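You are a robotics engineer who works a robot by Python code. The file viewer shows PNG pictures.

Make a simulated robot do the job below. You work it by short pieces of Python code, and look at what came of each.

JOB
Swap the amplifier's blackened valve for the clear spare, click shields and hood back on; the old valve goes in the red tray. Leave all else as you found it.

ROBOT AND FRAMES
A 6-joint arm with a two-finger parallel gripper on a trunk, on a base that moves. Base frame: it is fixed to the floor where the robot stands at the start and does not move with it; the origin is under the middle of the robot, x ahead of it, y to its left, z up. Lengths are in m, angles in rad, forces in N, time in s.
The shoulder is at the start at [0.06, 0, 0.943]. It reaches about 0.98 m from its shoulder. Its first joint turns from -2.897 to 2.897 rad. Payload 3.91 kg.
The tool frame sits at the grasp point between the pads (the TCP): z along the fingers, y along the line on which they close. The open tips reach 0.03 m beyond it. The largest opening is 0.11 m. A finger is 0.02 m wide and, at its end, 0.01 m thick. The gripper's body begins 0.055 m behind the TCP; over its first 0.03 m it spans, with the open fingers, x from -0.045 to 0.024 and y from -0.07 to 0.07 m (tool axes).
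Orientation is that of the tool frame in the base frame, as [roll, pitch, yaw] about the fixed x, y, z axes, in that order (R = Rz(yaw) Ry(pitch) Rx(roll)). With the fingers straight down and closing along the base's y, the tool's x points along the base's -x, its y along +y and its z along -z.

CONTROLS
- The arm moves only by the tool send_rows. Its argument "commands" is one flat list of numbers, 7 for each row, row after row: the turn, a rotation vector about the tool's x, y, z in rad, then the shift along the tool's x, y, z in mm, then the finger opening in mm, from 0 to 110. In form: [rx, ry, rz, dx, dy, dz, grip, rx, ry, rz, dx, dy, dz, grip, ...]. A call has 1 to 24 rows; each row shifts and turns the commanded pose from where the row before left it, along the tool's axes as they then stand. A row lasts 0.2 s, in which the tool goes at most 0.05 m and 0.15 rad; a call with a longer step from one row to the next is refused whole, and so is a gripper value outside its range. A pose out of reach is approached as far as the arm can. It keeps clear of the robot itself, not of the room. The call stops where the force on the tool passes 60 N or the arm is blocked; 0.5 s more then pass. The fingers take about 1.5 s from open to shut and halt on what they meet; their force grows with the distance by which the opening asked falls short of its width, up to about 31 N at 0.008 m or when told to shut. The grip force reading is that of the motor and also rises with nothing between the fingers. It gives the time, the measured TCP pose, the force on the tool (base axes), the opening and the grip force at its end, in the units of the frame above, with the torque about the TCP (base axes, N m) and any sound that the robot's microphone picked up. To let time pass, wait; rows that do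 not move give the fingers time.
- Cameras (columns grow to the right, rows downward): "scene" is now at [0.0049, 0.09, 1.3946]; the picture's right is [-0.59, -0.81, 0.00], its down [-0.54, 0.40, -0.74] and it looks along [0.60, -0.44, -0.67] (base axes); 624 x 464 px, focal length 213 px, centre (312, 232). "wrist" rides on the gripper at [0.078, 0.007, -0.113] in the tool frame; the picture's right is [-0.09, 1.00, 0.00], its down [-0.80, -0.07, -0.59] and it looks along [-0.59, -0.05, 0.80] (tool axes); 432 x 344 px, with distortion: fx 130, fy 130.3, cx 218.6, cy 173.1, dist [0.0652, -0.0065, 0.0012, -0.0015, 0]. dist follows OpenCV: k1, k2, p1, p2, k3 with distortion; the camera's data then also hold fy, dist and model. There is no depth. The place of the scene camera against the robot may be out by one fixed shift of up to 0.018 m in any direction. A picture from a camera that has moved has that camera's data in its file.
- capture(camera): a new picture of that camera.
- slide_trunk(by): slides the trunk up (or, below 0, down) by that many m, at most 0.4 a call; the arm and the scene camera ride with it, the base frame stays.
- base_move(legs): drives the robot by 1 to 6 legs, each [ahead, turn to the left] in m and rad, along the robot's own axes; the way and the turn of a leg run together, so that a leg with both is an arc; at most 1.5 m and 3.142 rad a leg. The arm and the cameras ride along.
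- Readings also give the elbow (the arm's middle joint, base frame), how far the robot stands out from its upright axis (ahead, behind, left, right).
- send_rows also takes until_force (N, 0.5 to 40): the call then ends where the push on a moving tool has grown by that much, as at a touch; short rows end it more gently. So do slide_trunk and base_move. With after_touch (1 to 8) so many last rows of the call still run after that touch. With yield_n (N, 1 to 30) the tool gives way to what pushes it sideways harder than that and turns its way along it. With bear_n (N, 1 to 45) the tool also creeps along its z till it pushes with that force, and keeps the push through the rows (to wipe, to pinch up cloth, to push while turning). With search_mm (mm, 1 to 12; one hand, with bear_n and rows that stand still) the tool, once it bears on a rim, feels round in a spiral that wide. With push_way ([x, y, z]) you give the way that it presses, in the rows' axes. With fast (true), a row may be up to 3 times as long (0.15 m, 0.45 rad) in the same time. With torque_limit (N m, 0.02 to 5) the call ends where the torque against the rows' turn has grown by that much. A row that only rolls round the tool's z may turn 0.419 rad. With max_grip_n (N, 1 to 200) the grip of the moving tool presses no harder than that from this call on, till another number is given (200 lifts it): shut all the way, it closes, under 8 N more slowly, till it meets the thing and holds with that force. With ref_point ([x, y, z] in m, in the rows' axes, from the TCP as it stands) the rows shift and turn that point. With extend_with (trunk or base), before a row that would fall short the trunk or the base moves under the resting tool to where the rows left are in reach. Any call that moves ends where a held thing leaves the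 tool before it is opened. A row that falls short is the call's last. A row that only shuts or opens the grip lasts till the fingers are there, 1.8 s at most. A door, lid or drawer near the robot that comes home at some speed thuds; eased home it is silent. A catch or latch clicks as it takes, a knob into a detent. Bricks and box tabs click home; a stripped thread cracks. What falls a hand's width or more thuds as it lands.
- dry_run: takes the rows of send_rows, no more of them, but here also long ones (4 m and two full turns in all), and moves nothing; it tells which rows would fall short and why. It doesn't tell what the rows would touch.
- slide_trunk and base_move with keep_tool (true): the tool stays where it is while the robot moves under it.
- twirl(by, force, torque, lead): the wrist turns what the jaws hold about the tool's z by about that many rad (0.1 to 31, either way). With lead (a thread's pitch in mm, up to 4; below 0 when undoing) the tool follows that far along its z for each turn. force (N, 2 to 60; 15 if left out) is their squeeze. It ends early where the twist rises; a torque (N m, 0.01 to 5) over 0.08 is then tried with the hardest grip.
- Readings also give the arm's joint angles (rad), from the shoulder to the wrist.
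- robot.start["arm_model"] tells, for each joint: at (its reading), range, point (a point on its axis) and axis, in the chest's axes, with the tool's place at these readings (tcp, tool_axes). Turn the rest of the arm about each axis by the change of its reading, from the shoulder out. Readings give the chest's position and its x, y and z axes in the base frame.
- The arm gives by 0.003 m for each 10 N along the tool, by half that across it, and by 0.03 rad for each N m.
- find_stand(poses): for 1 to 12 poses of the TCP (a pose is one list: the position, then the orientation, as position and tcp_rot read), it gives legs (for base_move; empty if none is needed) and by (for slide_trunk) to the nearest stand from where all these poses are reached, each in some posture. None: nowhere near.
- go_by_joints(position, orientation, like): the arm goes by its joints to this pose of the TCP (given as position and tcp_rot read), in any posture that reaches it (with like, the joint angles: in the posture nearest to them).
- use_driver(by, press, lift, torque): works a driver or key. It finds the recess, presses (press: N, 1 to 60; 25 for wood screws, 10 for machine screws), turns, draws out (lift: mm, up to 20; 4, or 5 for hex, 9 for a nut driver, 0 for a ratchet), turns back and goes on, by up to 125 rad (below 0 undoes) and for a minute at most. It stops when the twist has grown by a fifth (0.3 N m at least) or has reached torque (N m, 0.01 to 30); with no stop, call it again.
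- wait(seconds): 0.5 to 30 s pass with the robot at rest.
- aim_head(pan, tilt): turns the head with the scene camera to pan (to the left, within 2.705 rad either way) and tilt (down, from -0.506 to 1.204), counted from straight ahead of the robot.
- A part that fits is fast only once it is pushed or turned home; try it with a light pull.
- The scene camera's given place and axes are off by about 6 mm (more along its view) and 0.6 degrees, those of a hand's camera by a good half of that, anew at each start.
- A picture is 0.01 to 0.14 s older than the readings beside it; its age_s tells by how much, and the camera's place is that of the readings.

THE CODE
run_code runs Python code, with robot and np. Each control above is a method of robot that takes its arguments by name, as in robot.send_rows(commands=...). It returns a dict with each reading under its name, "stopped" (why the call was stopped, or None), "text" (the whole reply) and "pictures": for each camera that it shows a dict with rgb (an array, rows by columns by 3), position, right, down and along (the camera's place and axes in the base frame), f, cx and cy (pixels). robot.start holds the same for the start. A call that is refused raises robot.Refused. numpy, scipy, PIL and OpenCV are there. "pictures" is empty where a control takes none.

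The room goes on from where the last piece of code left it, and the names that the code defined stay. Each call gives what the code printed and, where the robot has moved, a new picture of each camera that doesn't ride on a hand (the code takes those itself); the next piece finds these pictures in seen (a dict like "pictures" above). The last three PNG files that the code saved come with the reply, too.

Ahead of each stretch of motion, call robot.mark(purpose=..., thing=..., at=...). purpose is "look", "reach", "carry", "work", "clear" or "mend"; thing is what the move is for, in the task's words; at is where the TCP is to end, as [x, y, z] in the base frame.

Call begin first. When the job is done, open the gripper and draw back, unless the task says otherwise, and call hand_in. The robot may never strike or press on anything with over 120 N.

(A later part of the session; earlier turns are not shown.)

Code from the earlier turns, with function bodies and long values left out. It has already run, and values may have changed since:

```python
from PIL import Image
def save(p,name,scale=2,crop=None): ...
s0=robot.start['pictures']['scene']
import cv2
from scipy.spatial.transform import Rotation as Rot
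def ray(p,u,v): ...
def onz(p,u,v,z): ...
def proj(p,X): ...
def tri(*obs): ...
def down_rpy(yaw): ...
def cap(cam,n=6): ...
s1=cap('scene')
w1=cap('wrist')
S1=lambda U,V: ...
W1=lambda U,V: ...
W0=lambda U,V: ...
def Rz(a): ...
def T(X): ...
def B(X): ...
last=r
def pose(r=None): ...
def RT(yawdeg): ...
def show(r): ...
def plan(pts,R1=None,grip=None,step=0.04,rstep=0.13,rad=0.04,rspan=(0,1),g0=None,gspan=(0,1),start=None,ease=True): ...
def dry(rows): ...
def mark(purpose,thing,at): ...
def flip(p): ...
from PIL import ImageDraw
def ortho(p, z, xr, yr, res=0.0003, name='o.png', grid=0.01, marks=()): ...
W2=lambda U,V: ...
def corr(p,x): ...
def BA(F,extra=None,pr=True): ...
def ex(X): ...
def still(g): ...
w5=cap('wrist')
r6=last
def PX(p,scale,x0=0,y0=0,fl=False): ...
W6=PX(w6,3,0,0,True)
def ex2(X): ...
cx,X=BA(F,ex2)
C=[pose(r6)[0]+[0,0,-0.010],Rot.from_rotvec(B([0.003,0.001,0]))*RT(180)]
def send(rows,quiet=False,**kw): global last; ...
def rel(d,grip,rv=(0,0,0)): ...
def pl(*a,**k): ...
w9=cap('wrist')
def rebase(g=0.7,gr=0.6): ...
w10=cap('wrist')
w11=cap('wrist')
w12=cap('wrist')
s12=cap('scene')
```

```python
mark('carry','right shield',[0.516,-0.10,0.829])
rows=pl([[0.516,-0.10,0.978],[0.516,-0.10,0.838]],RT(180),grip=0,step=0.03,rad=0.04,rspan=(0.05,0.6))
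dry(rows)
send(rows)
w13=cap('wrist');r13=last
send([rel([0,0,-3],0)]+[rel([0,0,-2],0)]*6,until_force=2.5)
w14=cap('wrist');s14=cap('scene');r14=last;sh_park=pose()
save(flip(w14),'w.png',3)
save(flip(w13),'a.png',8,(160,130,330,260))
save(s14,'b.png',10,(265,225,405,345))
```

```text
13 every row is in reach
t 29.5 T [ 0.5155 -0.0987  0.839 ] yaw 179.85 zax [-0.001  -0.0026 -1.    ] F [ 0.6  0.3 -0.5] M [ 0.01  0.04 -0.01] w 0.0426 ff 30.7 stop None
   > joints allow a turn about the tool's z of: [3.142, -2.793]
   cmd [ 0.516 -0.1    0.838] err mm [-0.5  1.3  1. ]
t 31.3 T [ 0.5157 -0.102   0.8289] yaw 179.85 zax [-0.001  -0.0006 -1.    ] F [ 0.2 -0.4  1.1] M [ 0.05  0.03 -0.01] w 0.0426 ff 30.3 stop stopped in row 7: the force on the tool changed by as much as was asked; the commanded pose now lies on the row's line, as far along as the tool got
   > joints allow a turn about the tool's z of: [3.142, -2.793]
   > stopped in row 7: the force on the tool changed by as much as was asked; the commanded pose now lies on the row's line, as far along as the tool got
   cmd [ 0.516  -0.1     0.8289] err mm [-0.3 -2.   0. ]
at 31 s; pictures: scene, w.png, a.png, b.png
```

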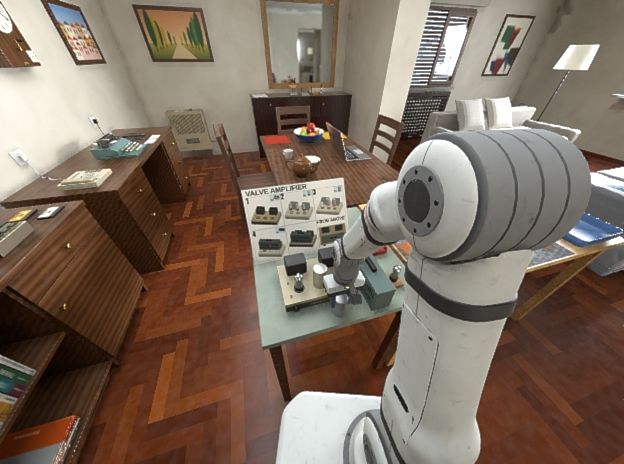

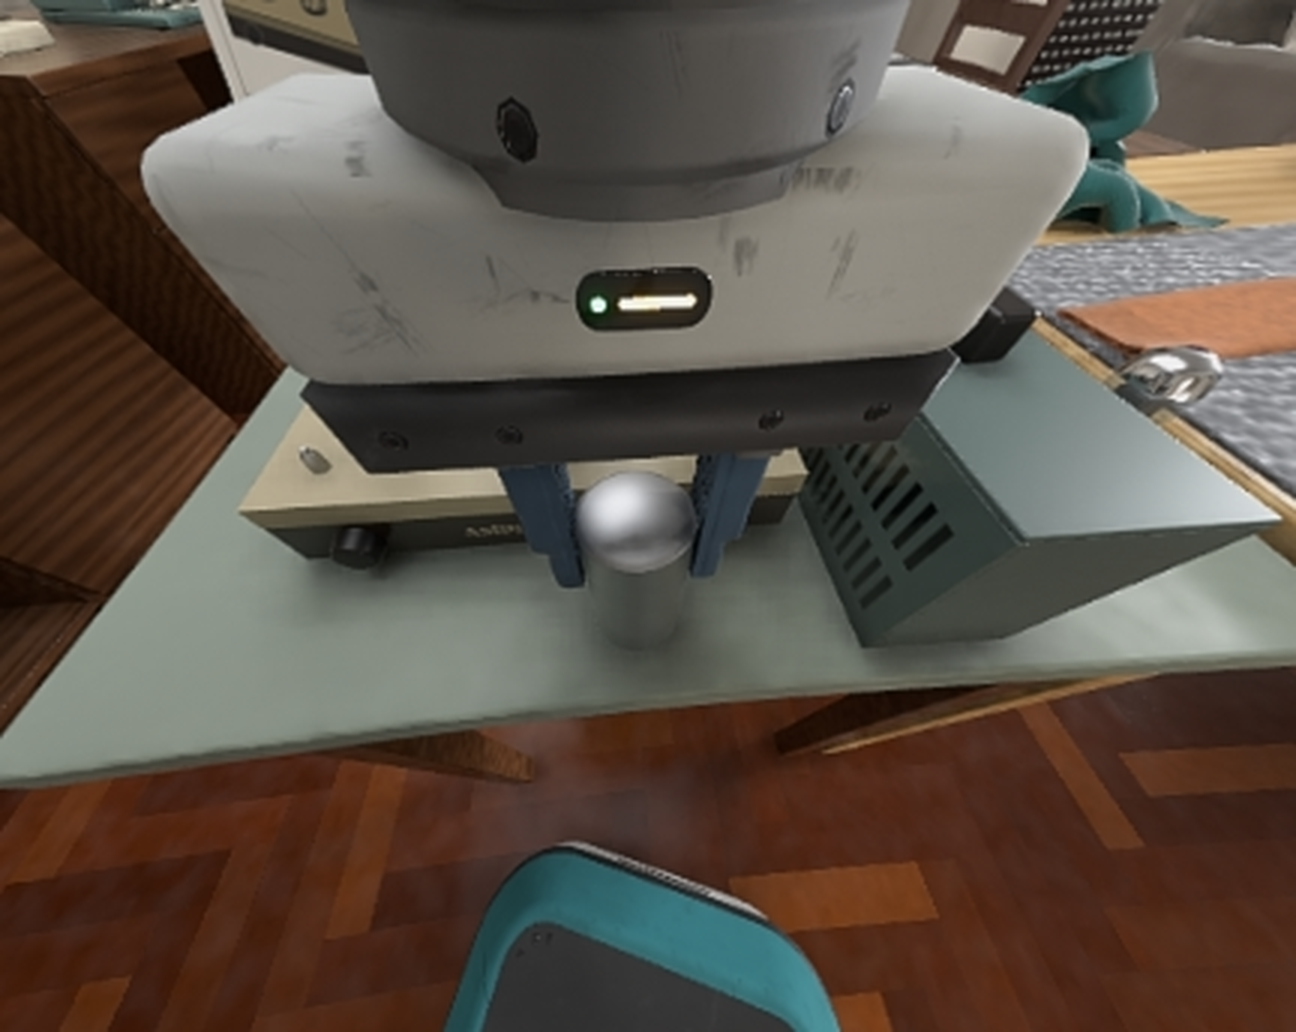

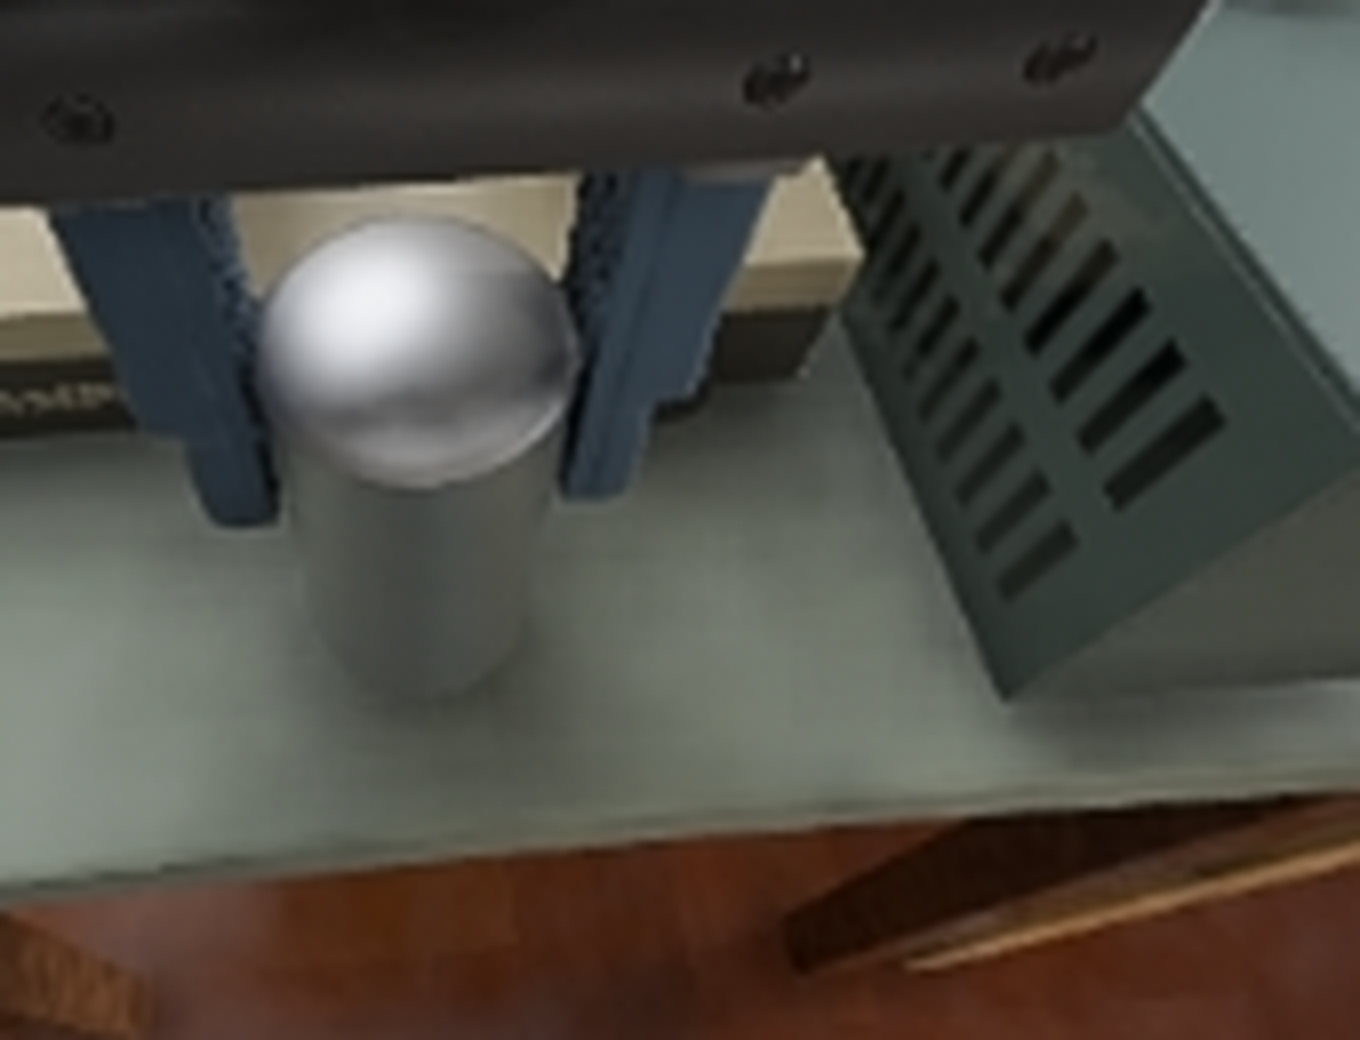

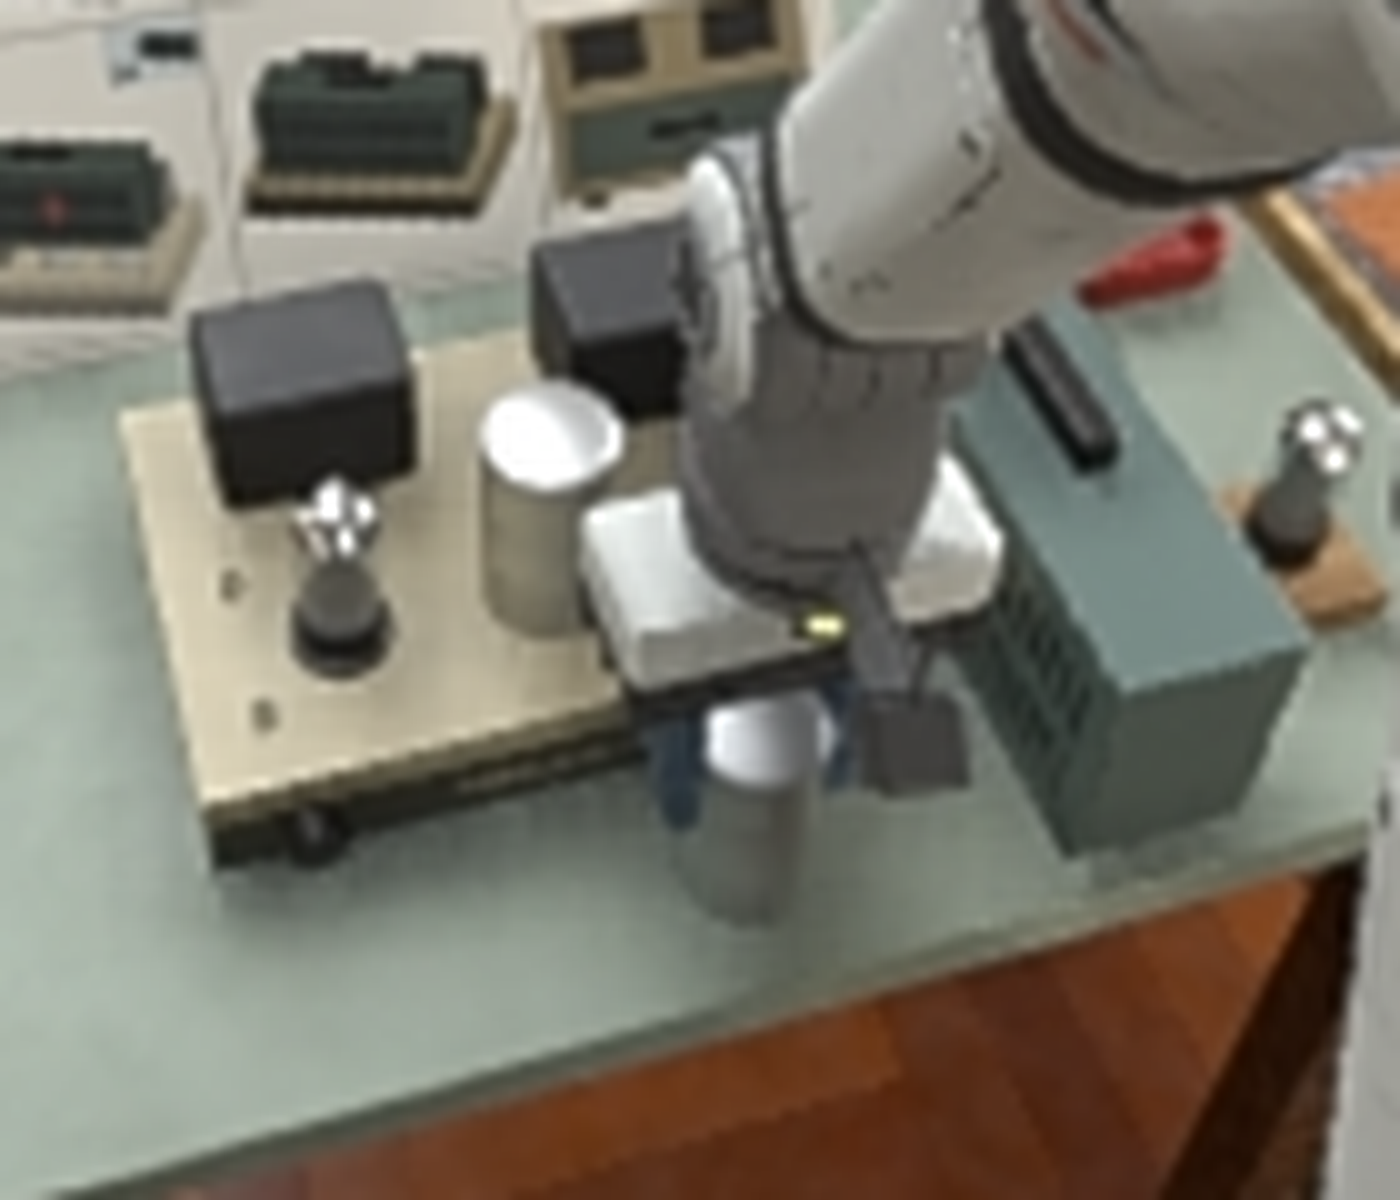

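```python
def plane(p,O,ex_,ey_,W,H,res):
    a,b=np.meshgrid(np.arange(0,W,res),np.arange(0,H,res))
    P=B(np.array(O)+a.reshape(-1,1)*np.array(ex_)+b.reshape(-1,1)*np.array(ey_))
    uv=proj(corr(p,cx),P).reshape(*a.shape,2).astype(np.float32)
    if 'dist' not in p: uv-=.5
    return cv2.remap(np.ascontiguousarray(p['rgb']),uv[...,0],uv[...,1],cv2.INTER_CUBIC)
TL=T(tri((corr(s1,cx),236+55/11,172+203/11),(corr(s0,cx),230+118/8,140+137/8))[0])
TR=T(tri((corr(s1,cx),236+1183/11,172+62/11),(corr(w5,cx),1209/3-.5,696/3-.5))[0])
BR=T(tri((corr(s1,cx),236+1255/11,172+815/11),(corr(w5,cx),826/3-.5,497/3-.5))[0])
print(TL,TR,BR)
dn=(BR-TR);dn[1]=0;dn/=np.linalg.norm(dn)
O=TR+[0,0.29,0]
Image.fromarray(np.vstack([np.hstack([plane(p,O,[0,-1,0],dn,0.17,0.16,0.00025) for p in ps]) for ps in ((w5,w9),(w12,w1))])).save('a.png')
save(flip(w12),'w.png',3)
```

```text
[0.9201 0.1496 1.0305] [ 0.9594 -0.2732  1.013 ] [ 0.8023 -0.2706  0.7542]
at 31 s; pictures: a.png, w.png
```

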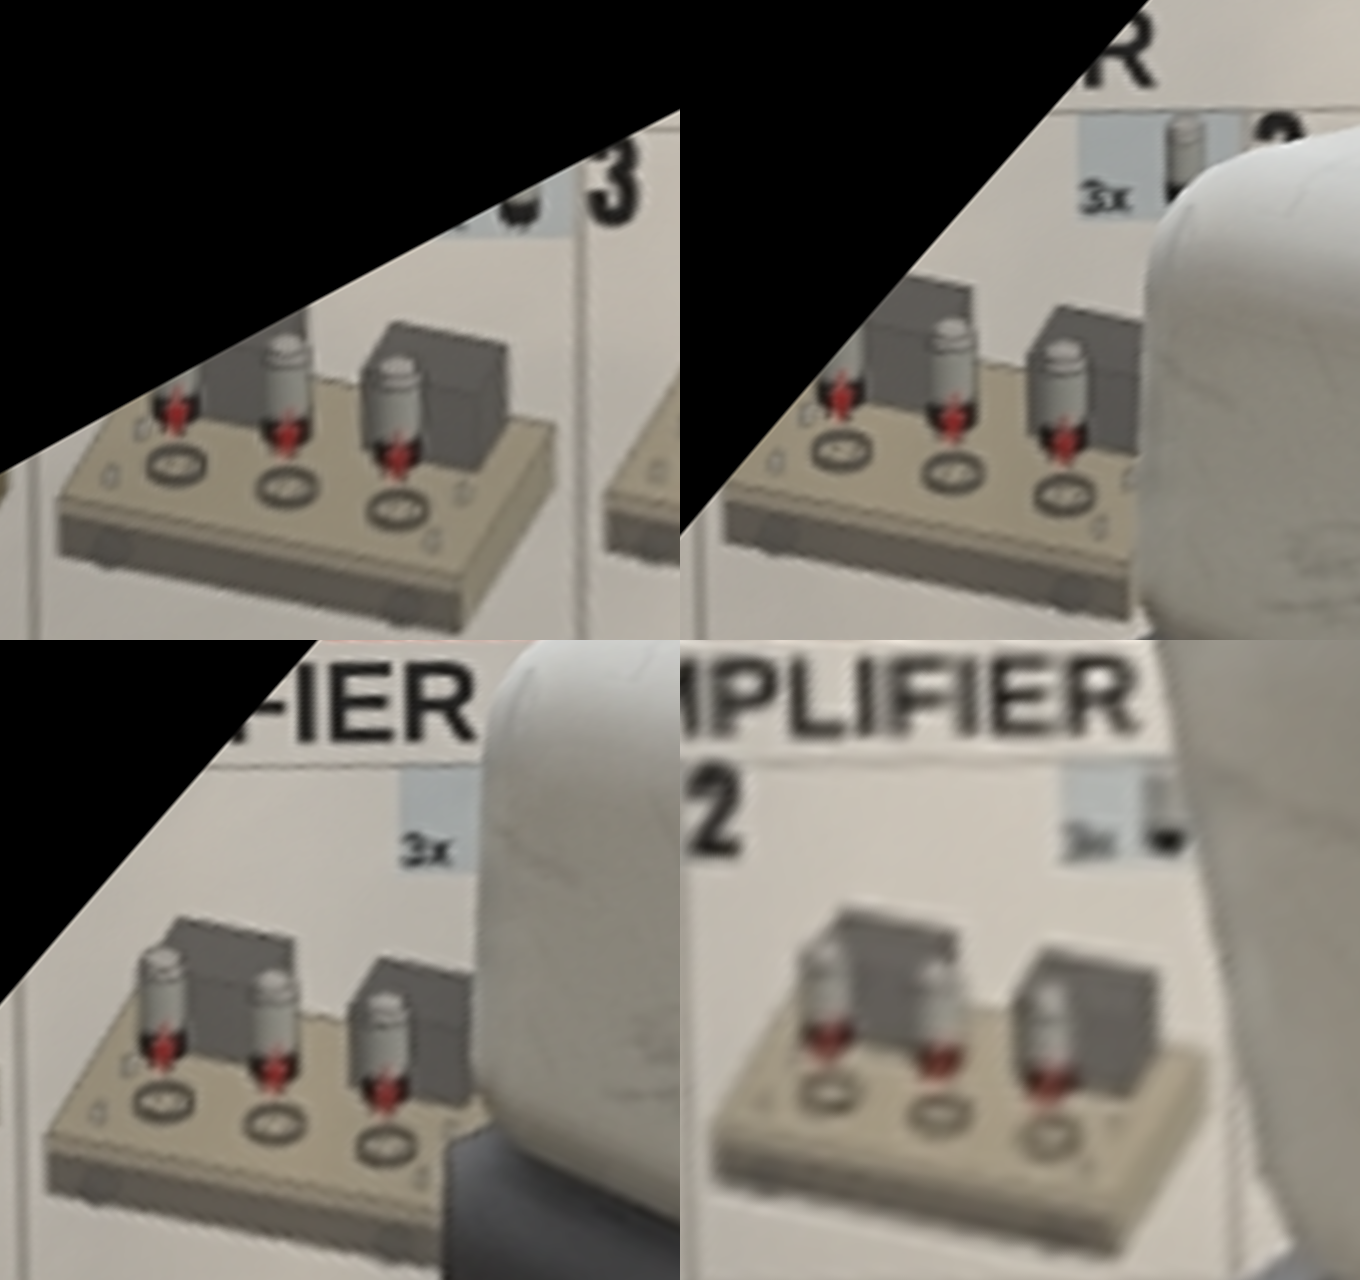

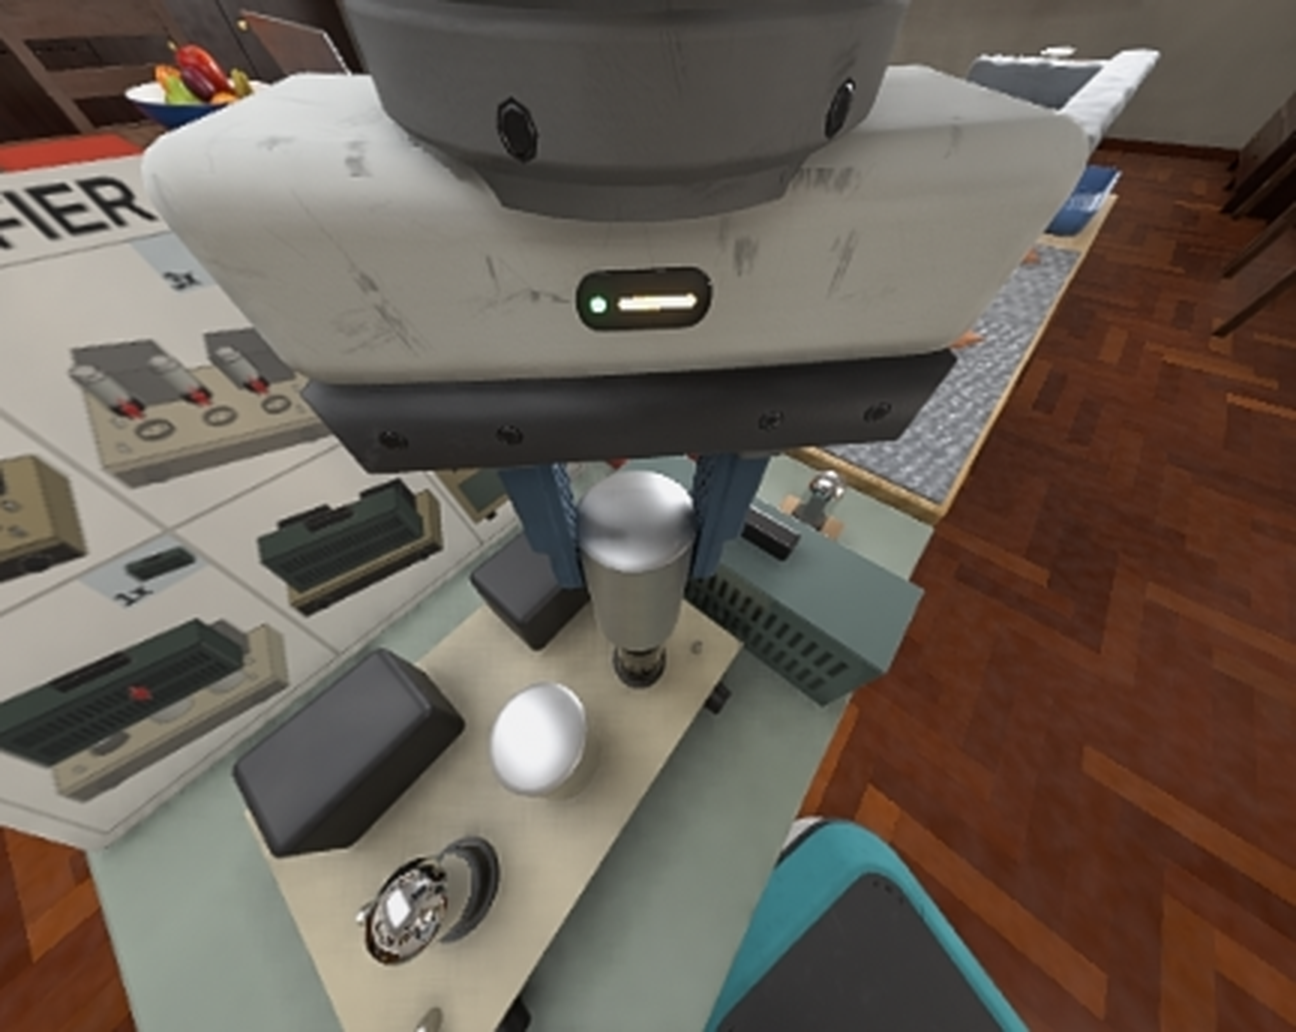

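```python
def RTT(yaw,tilt):  # tilt>0: fingers point toward the camera's side (camera goes up)
    return RT(yaw)*Rot.from_rotvec([0,np.radians(tilt),0])
Rg=RTT(180,-30);zg=T(Rg.apply([0,0,1]));print(zg)
Vg=np.array([0.6075,-0.1305,0.848])-0.02*zg
mark('clear','right shield',[0.516,-0.10,0.88])
send([still(58)])
w15=cap('wrist');r15=last
mark('reach','blackened valve',Vg)
rows=pl([[0.516,-0.10,0.94],Vg+[0,0,0.075],Vg+[0,0,0.048]],Rg,grip=44,g0=58,gspan=(0.4,0.8),rspan=(0.3,0.95),step=0.03,rad=0.04)
dry(rows);send(rows)
w16=cap('wrist');s16=cap('scene');r16=last
save(flip(w16),'w.png',3)
def overlay(p,circs,crop,scale,name=None,pts=()):
    q=corr(p,cx);fl='dist' in p
    im=Image.fromarray(flip(p) if fl else p['rgb']).crop(crop);im=im.resize((im.width*scale,im.height*scale),Image.BICUBIC)
    d=ImageDraw.Draw(im,'RGBA')
    def f(P):
        uv=proj(q,B(P))
        if fl: uv=np.array([432,344])-(uv+.5)
        return (uv-crop[:2])*scale
    a=np.linspace(0,2*np.pi,60)
    for x,y,z,r_ in circs:
        d.line([tuple(v) for v in f(np.stack([x+r_*np.cos(a),y+r_*np.sin(a),0*a+z],1))],fill=(255,0,0,170))
    for P in pts:
        u,v=f(np.array([P]))[0];d.ellipse([u-2,v-2,u+2,v+2],fill=(0,255,0,255))
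    if name: im.save(name)
    return im
cr=(170,150,260,260)
Image.fromarray(np.hstack([overlay(w16,[],cr,9),overlay(w16,[(0.6075,-0.1305,0.80,0.019),(0.6075,-0.1305,0.815,0.014),(0.6075,-0.1305,0.865,0.014)],cr,9,pts=[(0.6075,-0.1305,0.875)])])).save('a.png')
```

```text
[ 0.5    0.    -0.866]
t 32.1 T [ 0.5156 -0.1008  0.8295] yaw 179.85 zax [-0.001  -0.0006 -1.    ] F [-1.   1.  -0.5] M [-0.02 -0.01  0.01] w 0.0585 ff 0.1 stop None
   > mean force: [0.07, 0.11, 0.42]
   > joints allow a turn about the tool's z of: [3.142, -2.793]
   cmd [ 0.516  -0.1     0.8289] err mm [-0.4 -0.8  0.6]
9 every row is in reach
t 34.5 T [ 0.5974 -0.1324  0.9125] yaw -179.75 zax [ 0.4995  0.0048 -0.8663] F [0.  0.2 0.5] M [-0.   -0.02  0.  ] w 0.0438 ff 0.0 stop None
   > joints allow a turn about the tool's z of: [3.665, -2.269]
   cmd [ 0.5975 -0.1305  0.9133] err mm [-0.1 -1.9 -0.8]
at 35 s; pictures: scene, w.png, a.png
```

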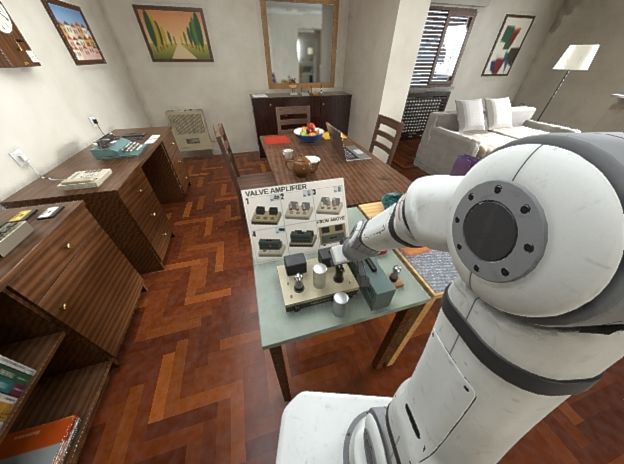

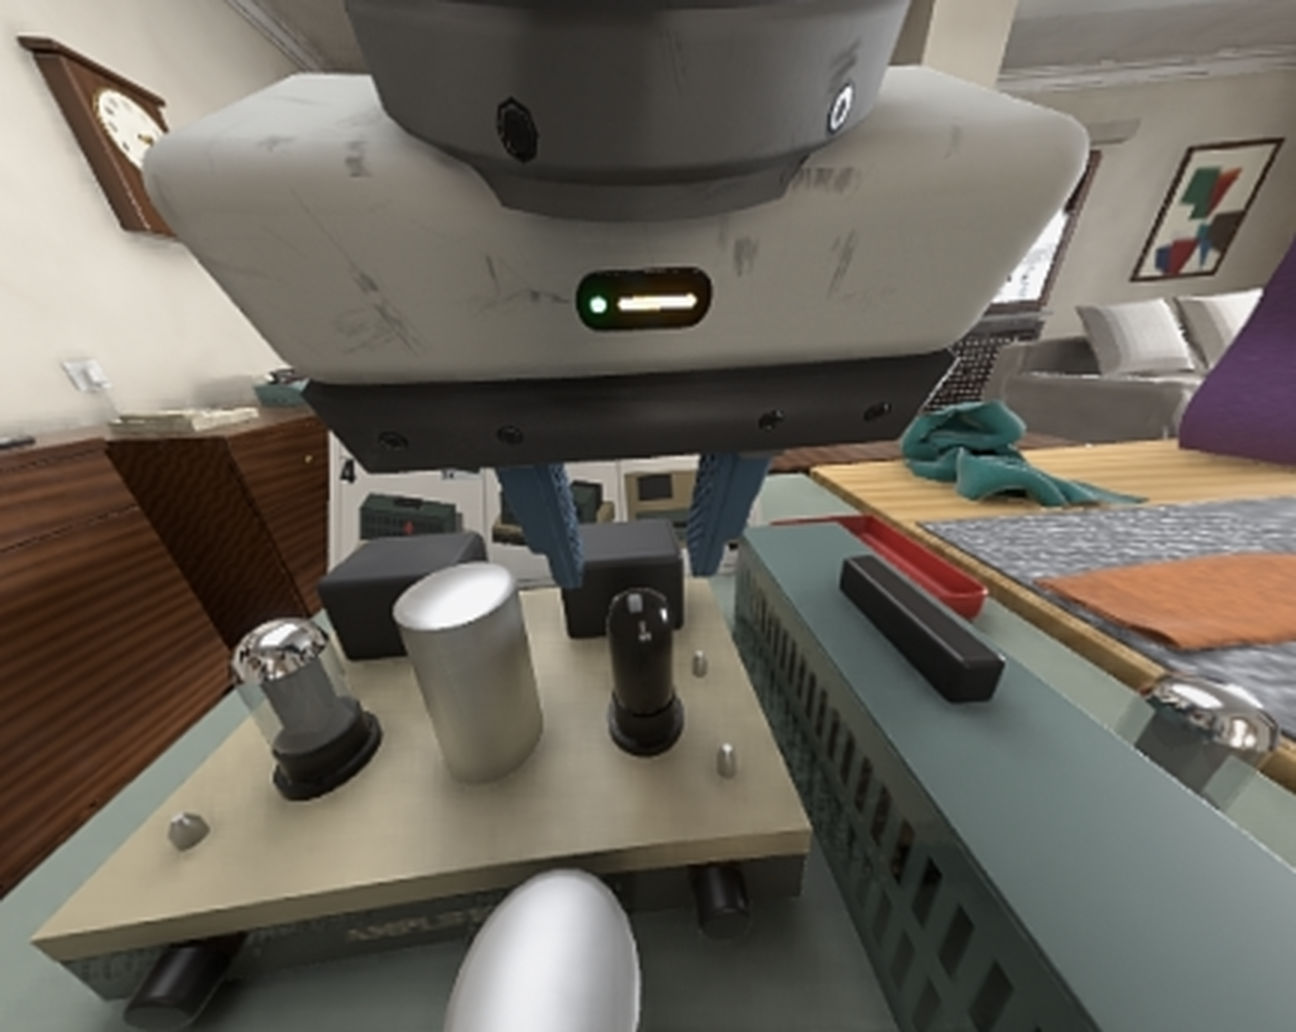

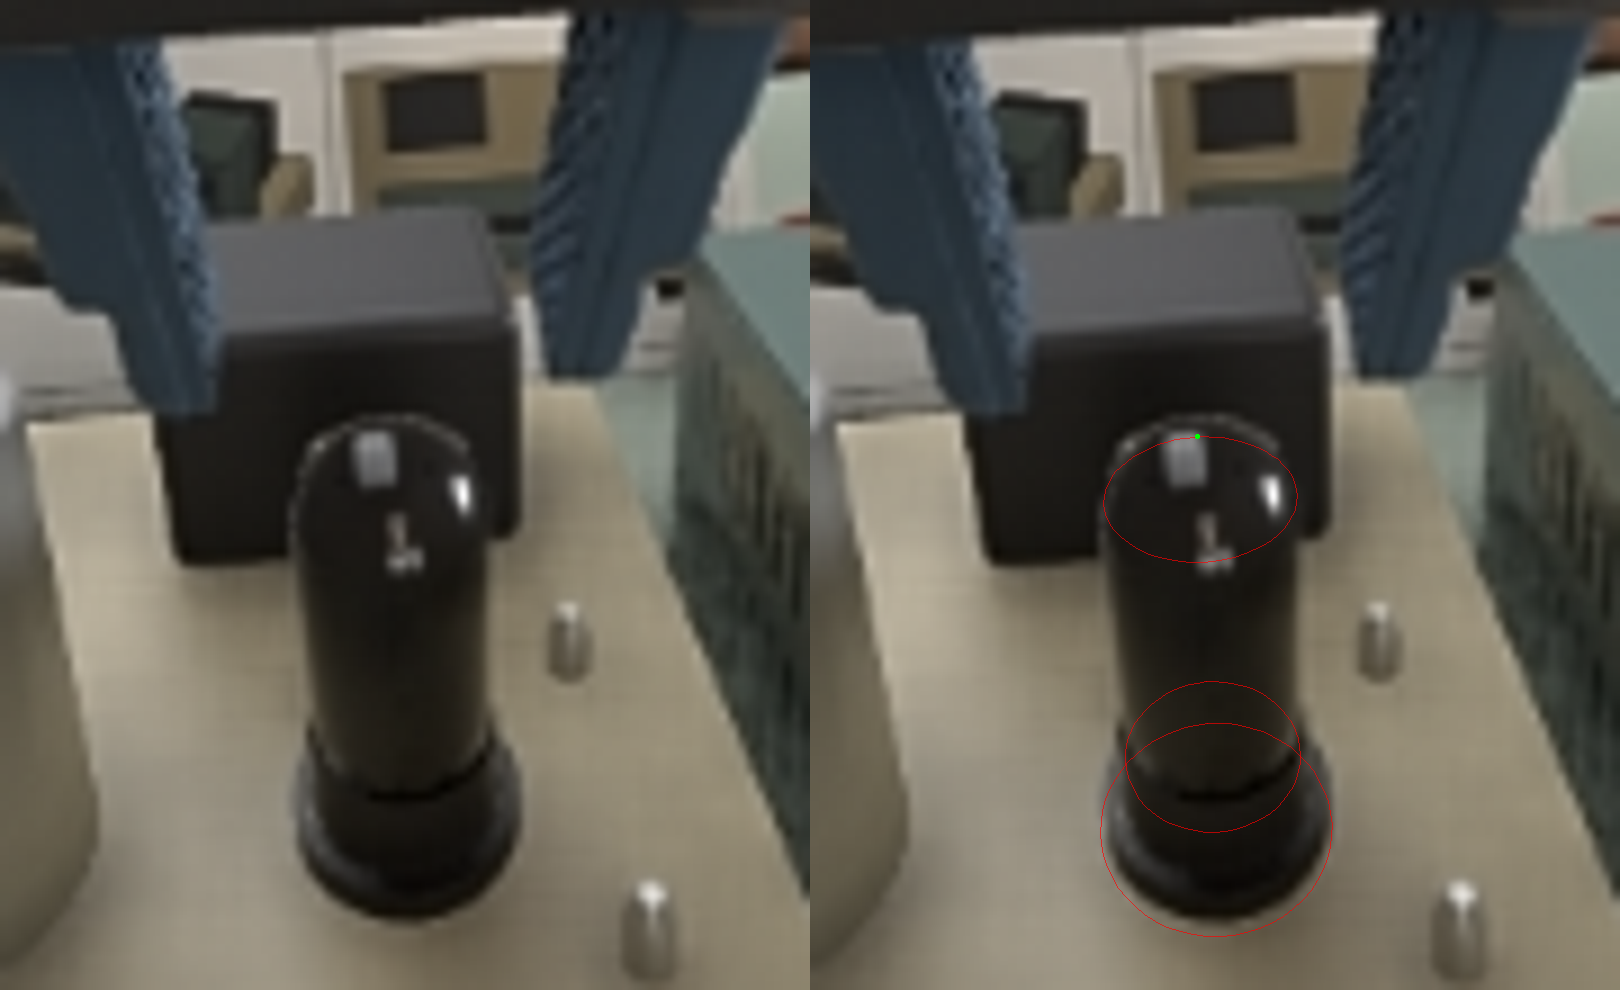

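```python
rebase(0.3,0.3)
Vg=np.array([0.6075,-0.1303,0.846])-0.02*zg
send(pl([Vg],Rg,grip=39,step=0.014))
w17=cap('wrist');r17=last
Image.fromarray(np.hstack([overlay(w17,[],(150,140,270,260),7),overlay(w17,[(0.6075,-0.1303,0.80,0.019),(0.6075,-0.1303,0.82,0.014),(0.6075,-0.1303,0.861,0.014)],(150,140,270,260),7,pts=[(0.6075,-0.1305,0.875)])])).save('a.png')
```

```text
t 36.0 T [ 0.5979 -0.1308  0.863 ] yaw -179.80 zax [ 0.4978 -0.0029 -0.8673] F [ 1.1 -0.5 -0.3] M [0.01 0.   0.01] w 0.0388 ff 0.0 stop None
   > joints allow a turn about the tool's z of: [4.363, -1.92]
   cmd [ 0.5975 -0.1303  0.8633] err mm [ 0.4 -0.5 -0.3]
at 36 s; pictures: scene, a.png
```

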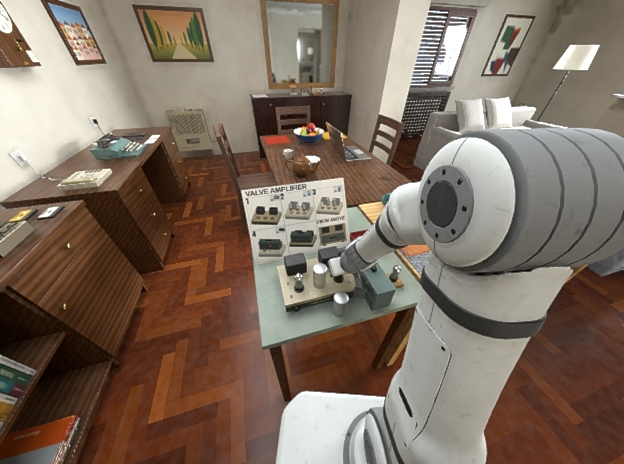

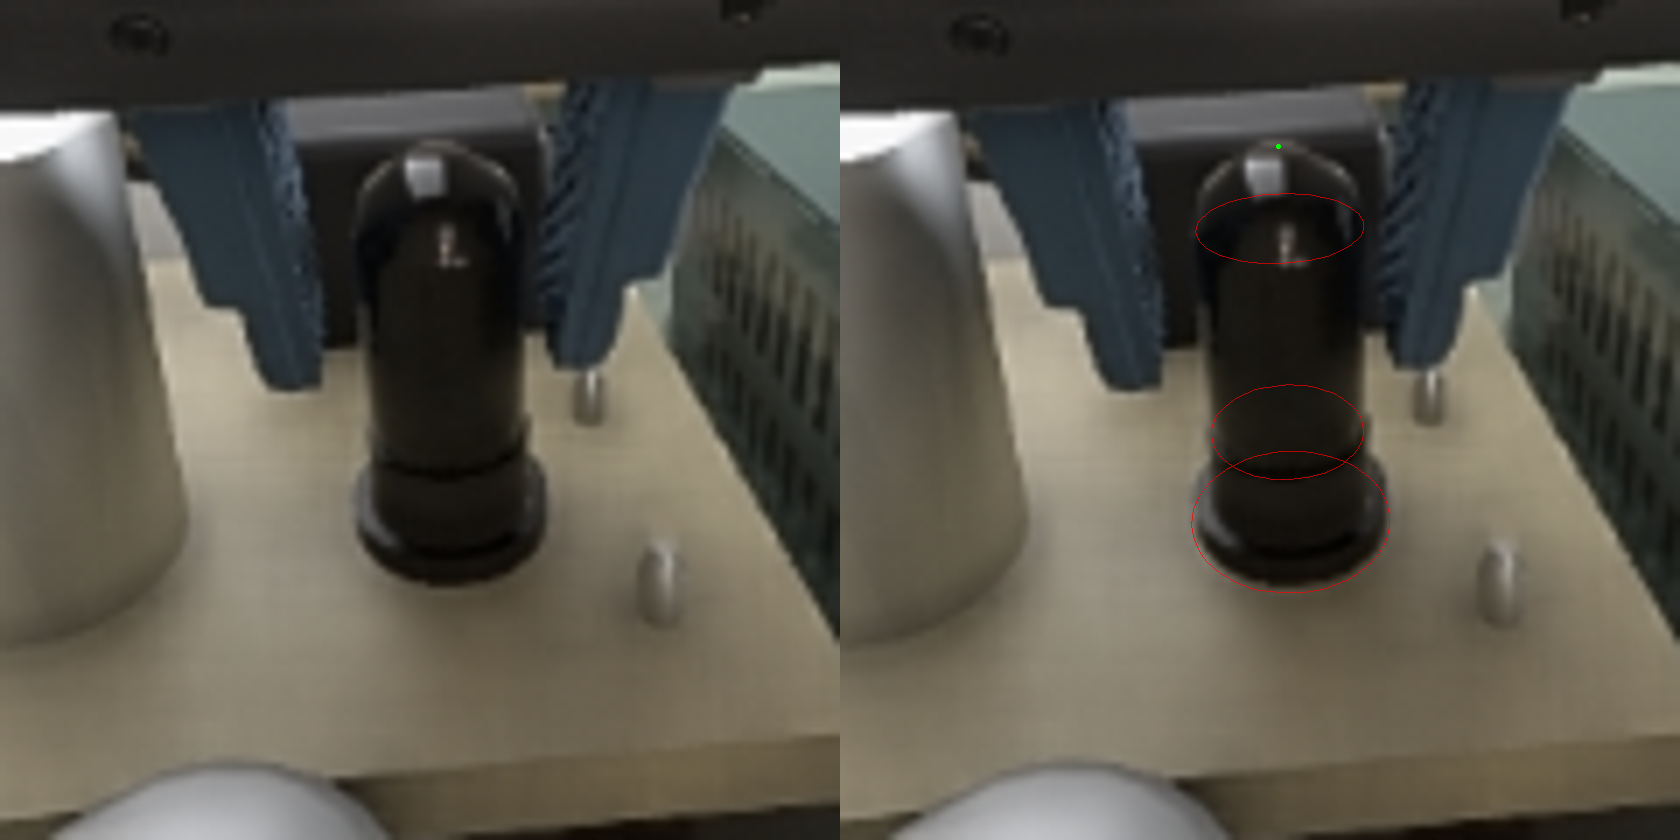

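```python
send([rel([0,-1,0],36),still(0)],max_grip_n=22)
w18=cap('wrist');r18=last;old_pose=pose()
mark('work','blackened valve',Vg+[0,0,0.036])
send([rel([0,0,d],0) for d in (2,2,3,3,4,6,8,8)])
w19=cap('wrist',12);s19=cap('scene',12);r19=last
Image.fromarray(np.hstack([overlay(w18,[],(170,150,260,260),9),overlay(w19,[],(170,150,260,260),9)])).save('a.png')
save(s19,'b.png',14,(300,235,380,305))
ortho(corr(w19,cx),0.802,(0.58,0.64),(-0.16,-0.10),0.00008,'c.png');
```

```text
t 37.1 T [ 0.5992 -0.132   0.8629] yaw 179.97 zax [ 0.4986 -0.0039 -0.8668] F [ 0.7 -4.7  0.2] M [0.05 0.01 0.05] w 0.028 ff 20.3 stop None
   > joints allow a turn about the tool's z of: [4.363, -1.745]
   cmd [ 0.5975 -0.1313  0.8633] err mm [ 1.7 -0.7 -0.4]
t 39.1 T [ 0.5976 -0.1314  0.8997] yaw 179.97 zax [ 0.4986 -0.0039 -0.8668] F [ 0.5  0.4 -0.7] M [0.01 0.03 0.  ] w 0.028 ff 21.1 stop None
   > joints allow a turn about the tool's z of: [3.665, -2.269]
   > heard: pop
   cmd [ 0.5975 -0.1313  0.8993] err mm [ 0.1 -0.1  0.4]
at 39 s; pictures: scene, a.png, b.png, c.png
```

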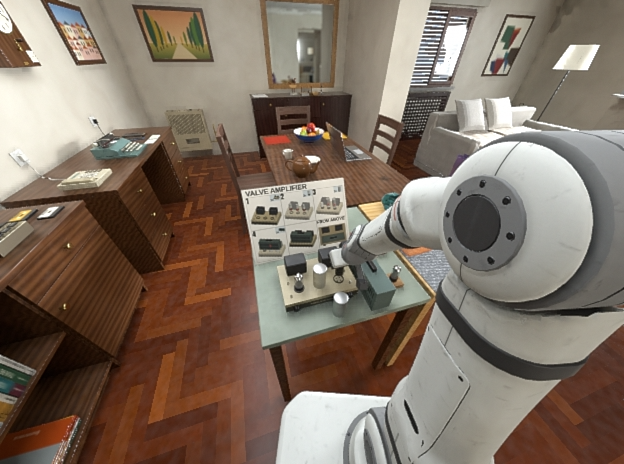

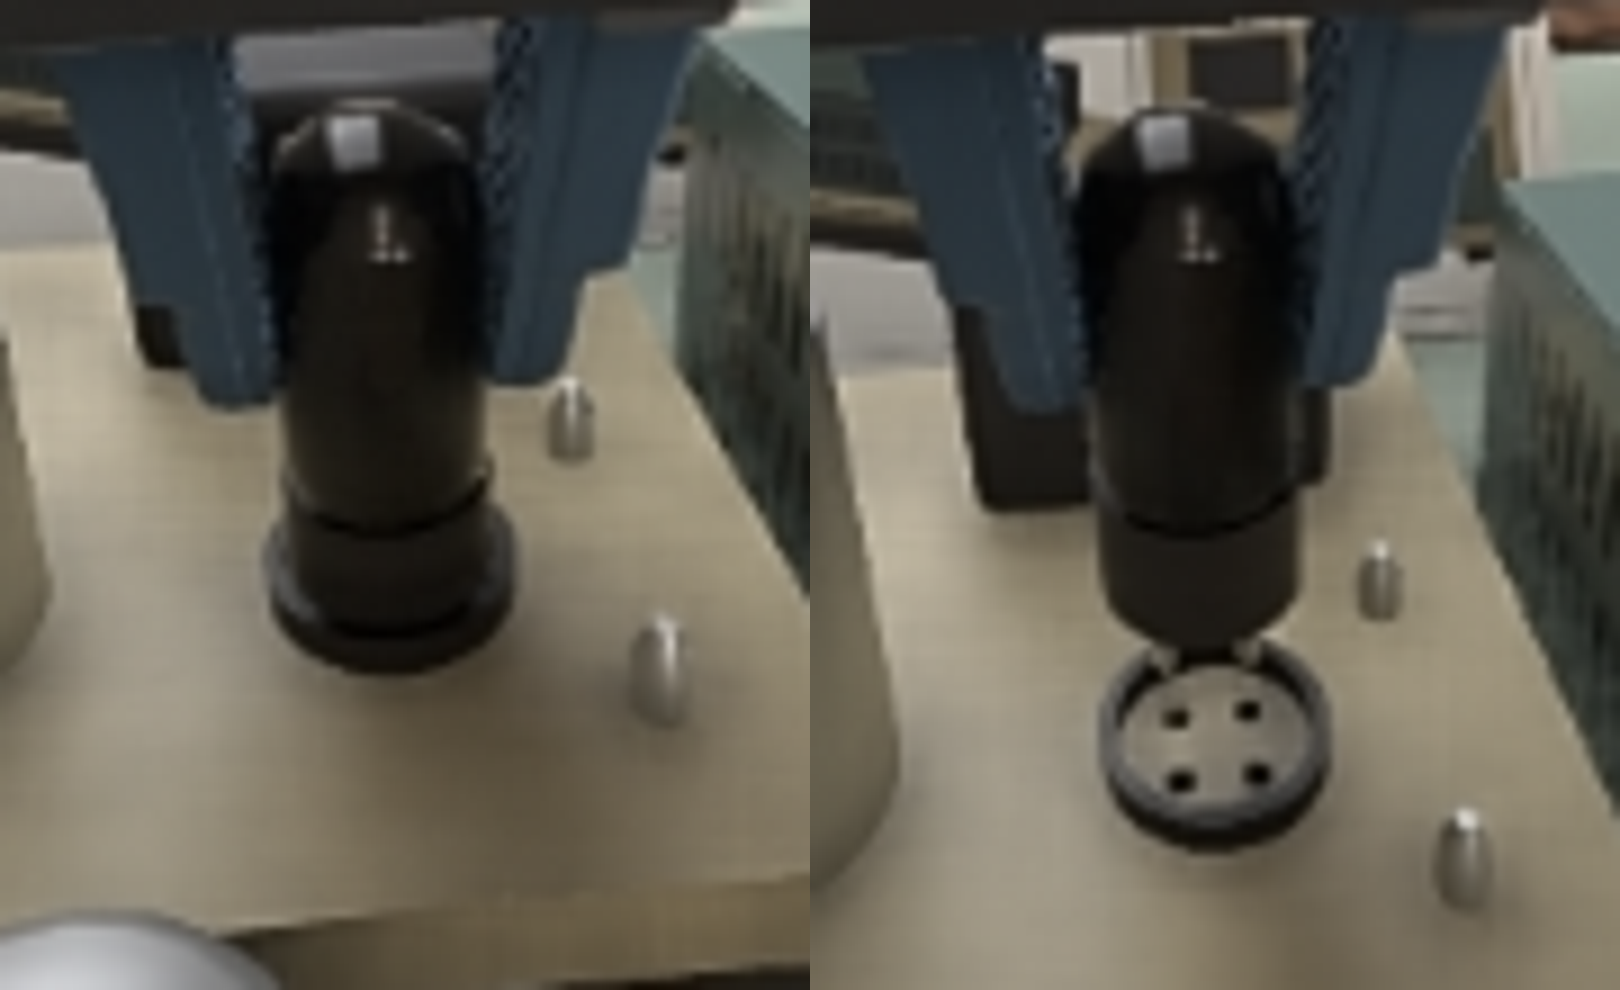

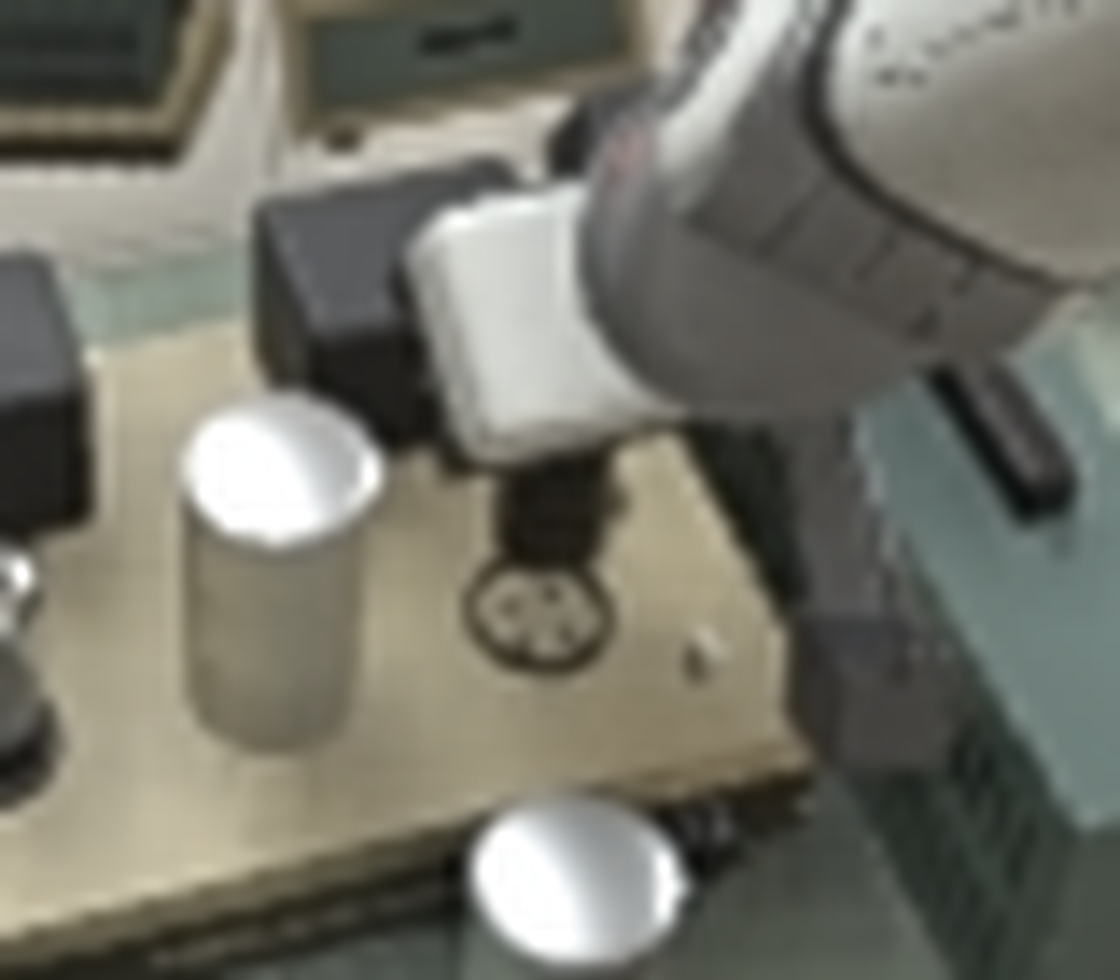

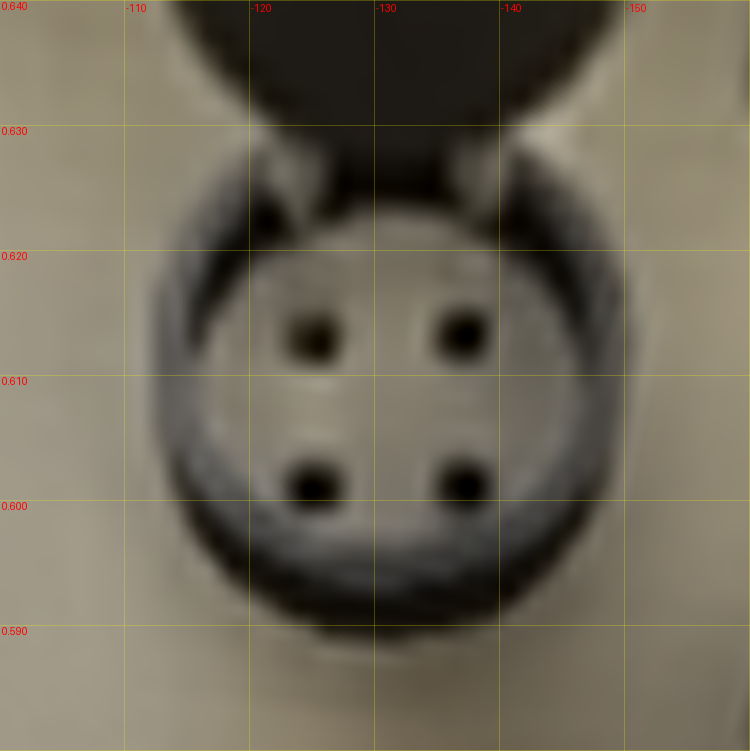

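```python
def TRI(*o): 
    X_,e=tri(*[(corr(p,cx),u,v) for p,u,v in o]);return T(X_),np.round(np.array(e)*1000,1)
W16=PX(w16,3,0,0,True)
print(TRI(S1(1100,235),W16(986,593),W6(829,467)),TRI(S1(972,74),W16(874,516)))
ims=[ortho(corr(p,cx),0.768,(0.68,0.90),(-0.44,-0.25),0.0004,None,grid=0.02) for p in (s1,w5,w16)]
Image.fromarray(np.hstack(ims)).save('a.png')
Rt=RTT(70,50);zt=T(Rt.apply([0,0,1]))
Gt=np.array([0.772,-0.357,0.776]);Pt=Gt-0.02*zt;print(Pt)
rows=pl([[0.5975,-0.135,1.0],[0.755,-0.37,0.98],Pt+[0,0,0.03]],Rt,grip=0,step=0.035,rstep=0.148,rad=0.06,rspan=(0.09,0.93))
dry(rows)
p,R=C[0],C[1]
vax=Rg.inv().apply([0,0,-1])
for row in rows:
    p=p+R.apply(np.array(row[3:6])/1000);R=R*Rot.from_rotvec(row[:3])
    body=[T(p+R.apply([a,b,-.055])) for a in(-.045,.024) for b in(-.07,.07)]
    print(T(p),'pins',T(p+R.apply(np.array([0,0,.02])+vax*.056)),'cam',T(p+R.apply([.078,0,-.113])),'body',min(body,key=lambda q:q[2]))
```

```text
(array([ 0.714 , -0.3991,  0.7828]), array([1.7, 1.3, 2.7])) (array([ 0.8464, -0.3957,  0.7884]), array([2.3, 2.3]))
[ 0.7668 -0.3714  0.7889]
20 every row is in reach
[ 0.5975 -0.1316  0.9077] pins [ 0.6075 -0.1316  0.8344] cam [ 0.4735 -0.1316  0.9666] body [ 0.5492 -0.2016  0.9433]
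[ 0.5975 -0.1323  0.9272] pins [ 0.6075 -0.1323  0.8539] cam [ 0.4735 -0.1323  0.9861] body [ 0.5492 -0.2023  0.9629]
[ 0.5981 -0.1343  0.955 ] pins [ 0.6065 -0.1322  0.8815] cam [ 0.4755 -0.1314  1.0168] body [ 0.5479 -0.2035  0.9895]
[ 0.6039 -0.1439  0.9802] pins [ 0.6083 -0.1361  0.9068] cam [ 0.4859 -0.1343  1.0498] body [ 0.5487 -0.2105  1.012 ]
[ 0.6169 -0.1638  0.9941] pins [ 0.6179 -0.1499  0.9214] cam [ 0.5046 -0.1487  1.0717] body [ 0.5568 -0.2271  1.0237]
[ 0.6322 -0.1868  0.9956] pins [ 0.6307 -0.1668  0.9244] cam [ 0.5267 -0.1676  1.0813] body [ 0.5676 -0.2463  1.0237]
[ 0.6478 -0.21    0.9936] pins [ 0.6444 -0.1836  0.9246] cam [ 0.5498 -0.188   1.0873] body [ 0.5789 -0.2649  1.0208]
[ 0.6633 -0.2331  0.9916] pins [ 0.6588 -0.2004  0.9254] cam [ 0.5736 -0.2099  1.093 ] body [ 0.5906 -0.2831  1.0186]
[ 0.6788 -0.2563  0.9897] pins [ 0.6741 -0.2175  0.9268] cam [ 0.5978 -0.2333  1.0982] body [ 0.6521 -0.3492  1.0144]
[ 0.6943 -0.2794  0.9877] pins [ 0.6902 -0.2349  0.9287] cam [ 0.6224 -0.2583  1.1028] body [ 0.6594 -0.371   1.0063]
[ 0.7098 -0.3025  0.9857] pins [ 0.7071 -0.2528  0.931 ] cam [ 0.6471 -0.2847  1.1066] body [ 0.6666 -0.3915  0.9989]
[ 0.7253 -0.3256  0.9835] pins [ 0.7248 -0.2712  0.9334] cam [ 0.6717 -0.3125  1.1093] body [ 0.6737 -0.4106  0.992 ]
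[ 0.7403 -0.3475  0.9754] pins [ 0.7428 -0.289   0.9302] cam [ 0.6955 -0.3403  1.105 ] body [ 0.6807 -0.4273  0.9801]
[ 0.7523 -0.3635  0.9565] pins [ 0.7584 -0.3018  0.9162] cam [ 0.7158 -0.3635  1.0888] body [ 0.6849 -0.4371  0.9584]
[ 0.7583 -0.37    0.9302] pins [ 0.7687 -0.3058  0.8948] cam [ 0.7295 -0.3781  1.0642] body [ 0.6838 -0.4363  0.9303]
[ 0.7607 -0.3707  0.9024] pins [ 0.7757 -0.3049  0.8719] cam [ 0.7387 -0.3878  1.0368] body [ 0.6797 -0.4289  0.9019]
[ 0.7627 -0.3709  0.8745] pins [ 0.7828 -0.3046  0.8487] cam [ 0.7466 -0.3977  1.0082] body [ 0.6761 -0.4205  0.8744]
[ 0.7647 -0.3712  0.8467] pins [ 0.7888 -0.3049  0.8241] cam [ 0.7523 -0.4054  0.9791] body [ 0.6746 -0.414   0.8476]
[ 0.7662 -0.3713  0.8272] pins [ 0.7903 -0.3051  0.8046] cam [ 0.7537 -0.4056  0.9596] body [ 0.6761 -0.4142  0.8281]
[ 0.7668 -0.3714  0.8189] pins [ 0.7909 -0.3052  0.7963] cam [ 0.7543 -0.4056  0.9512] body [ 0.6767 -0.4142  0.8197]
at 39 s; pictures: scene, a.png
```

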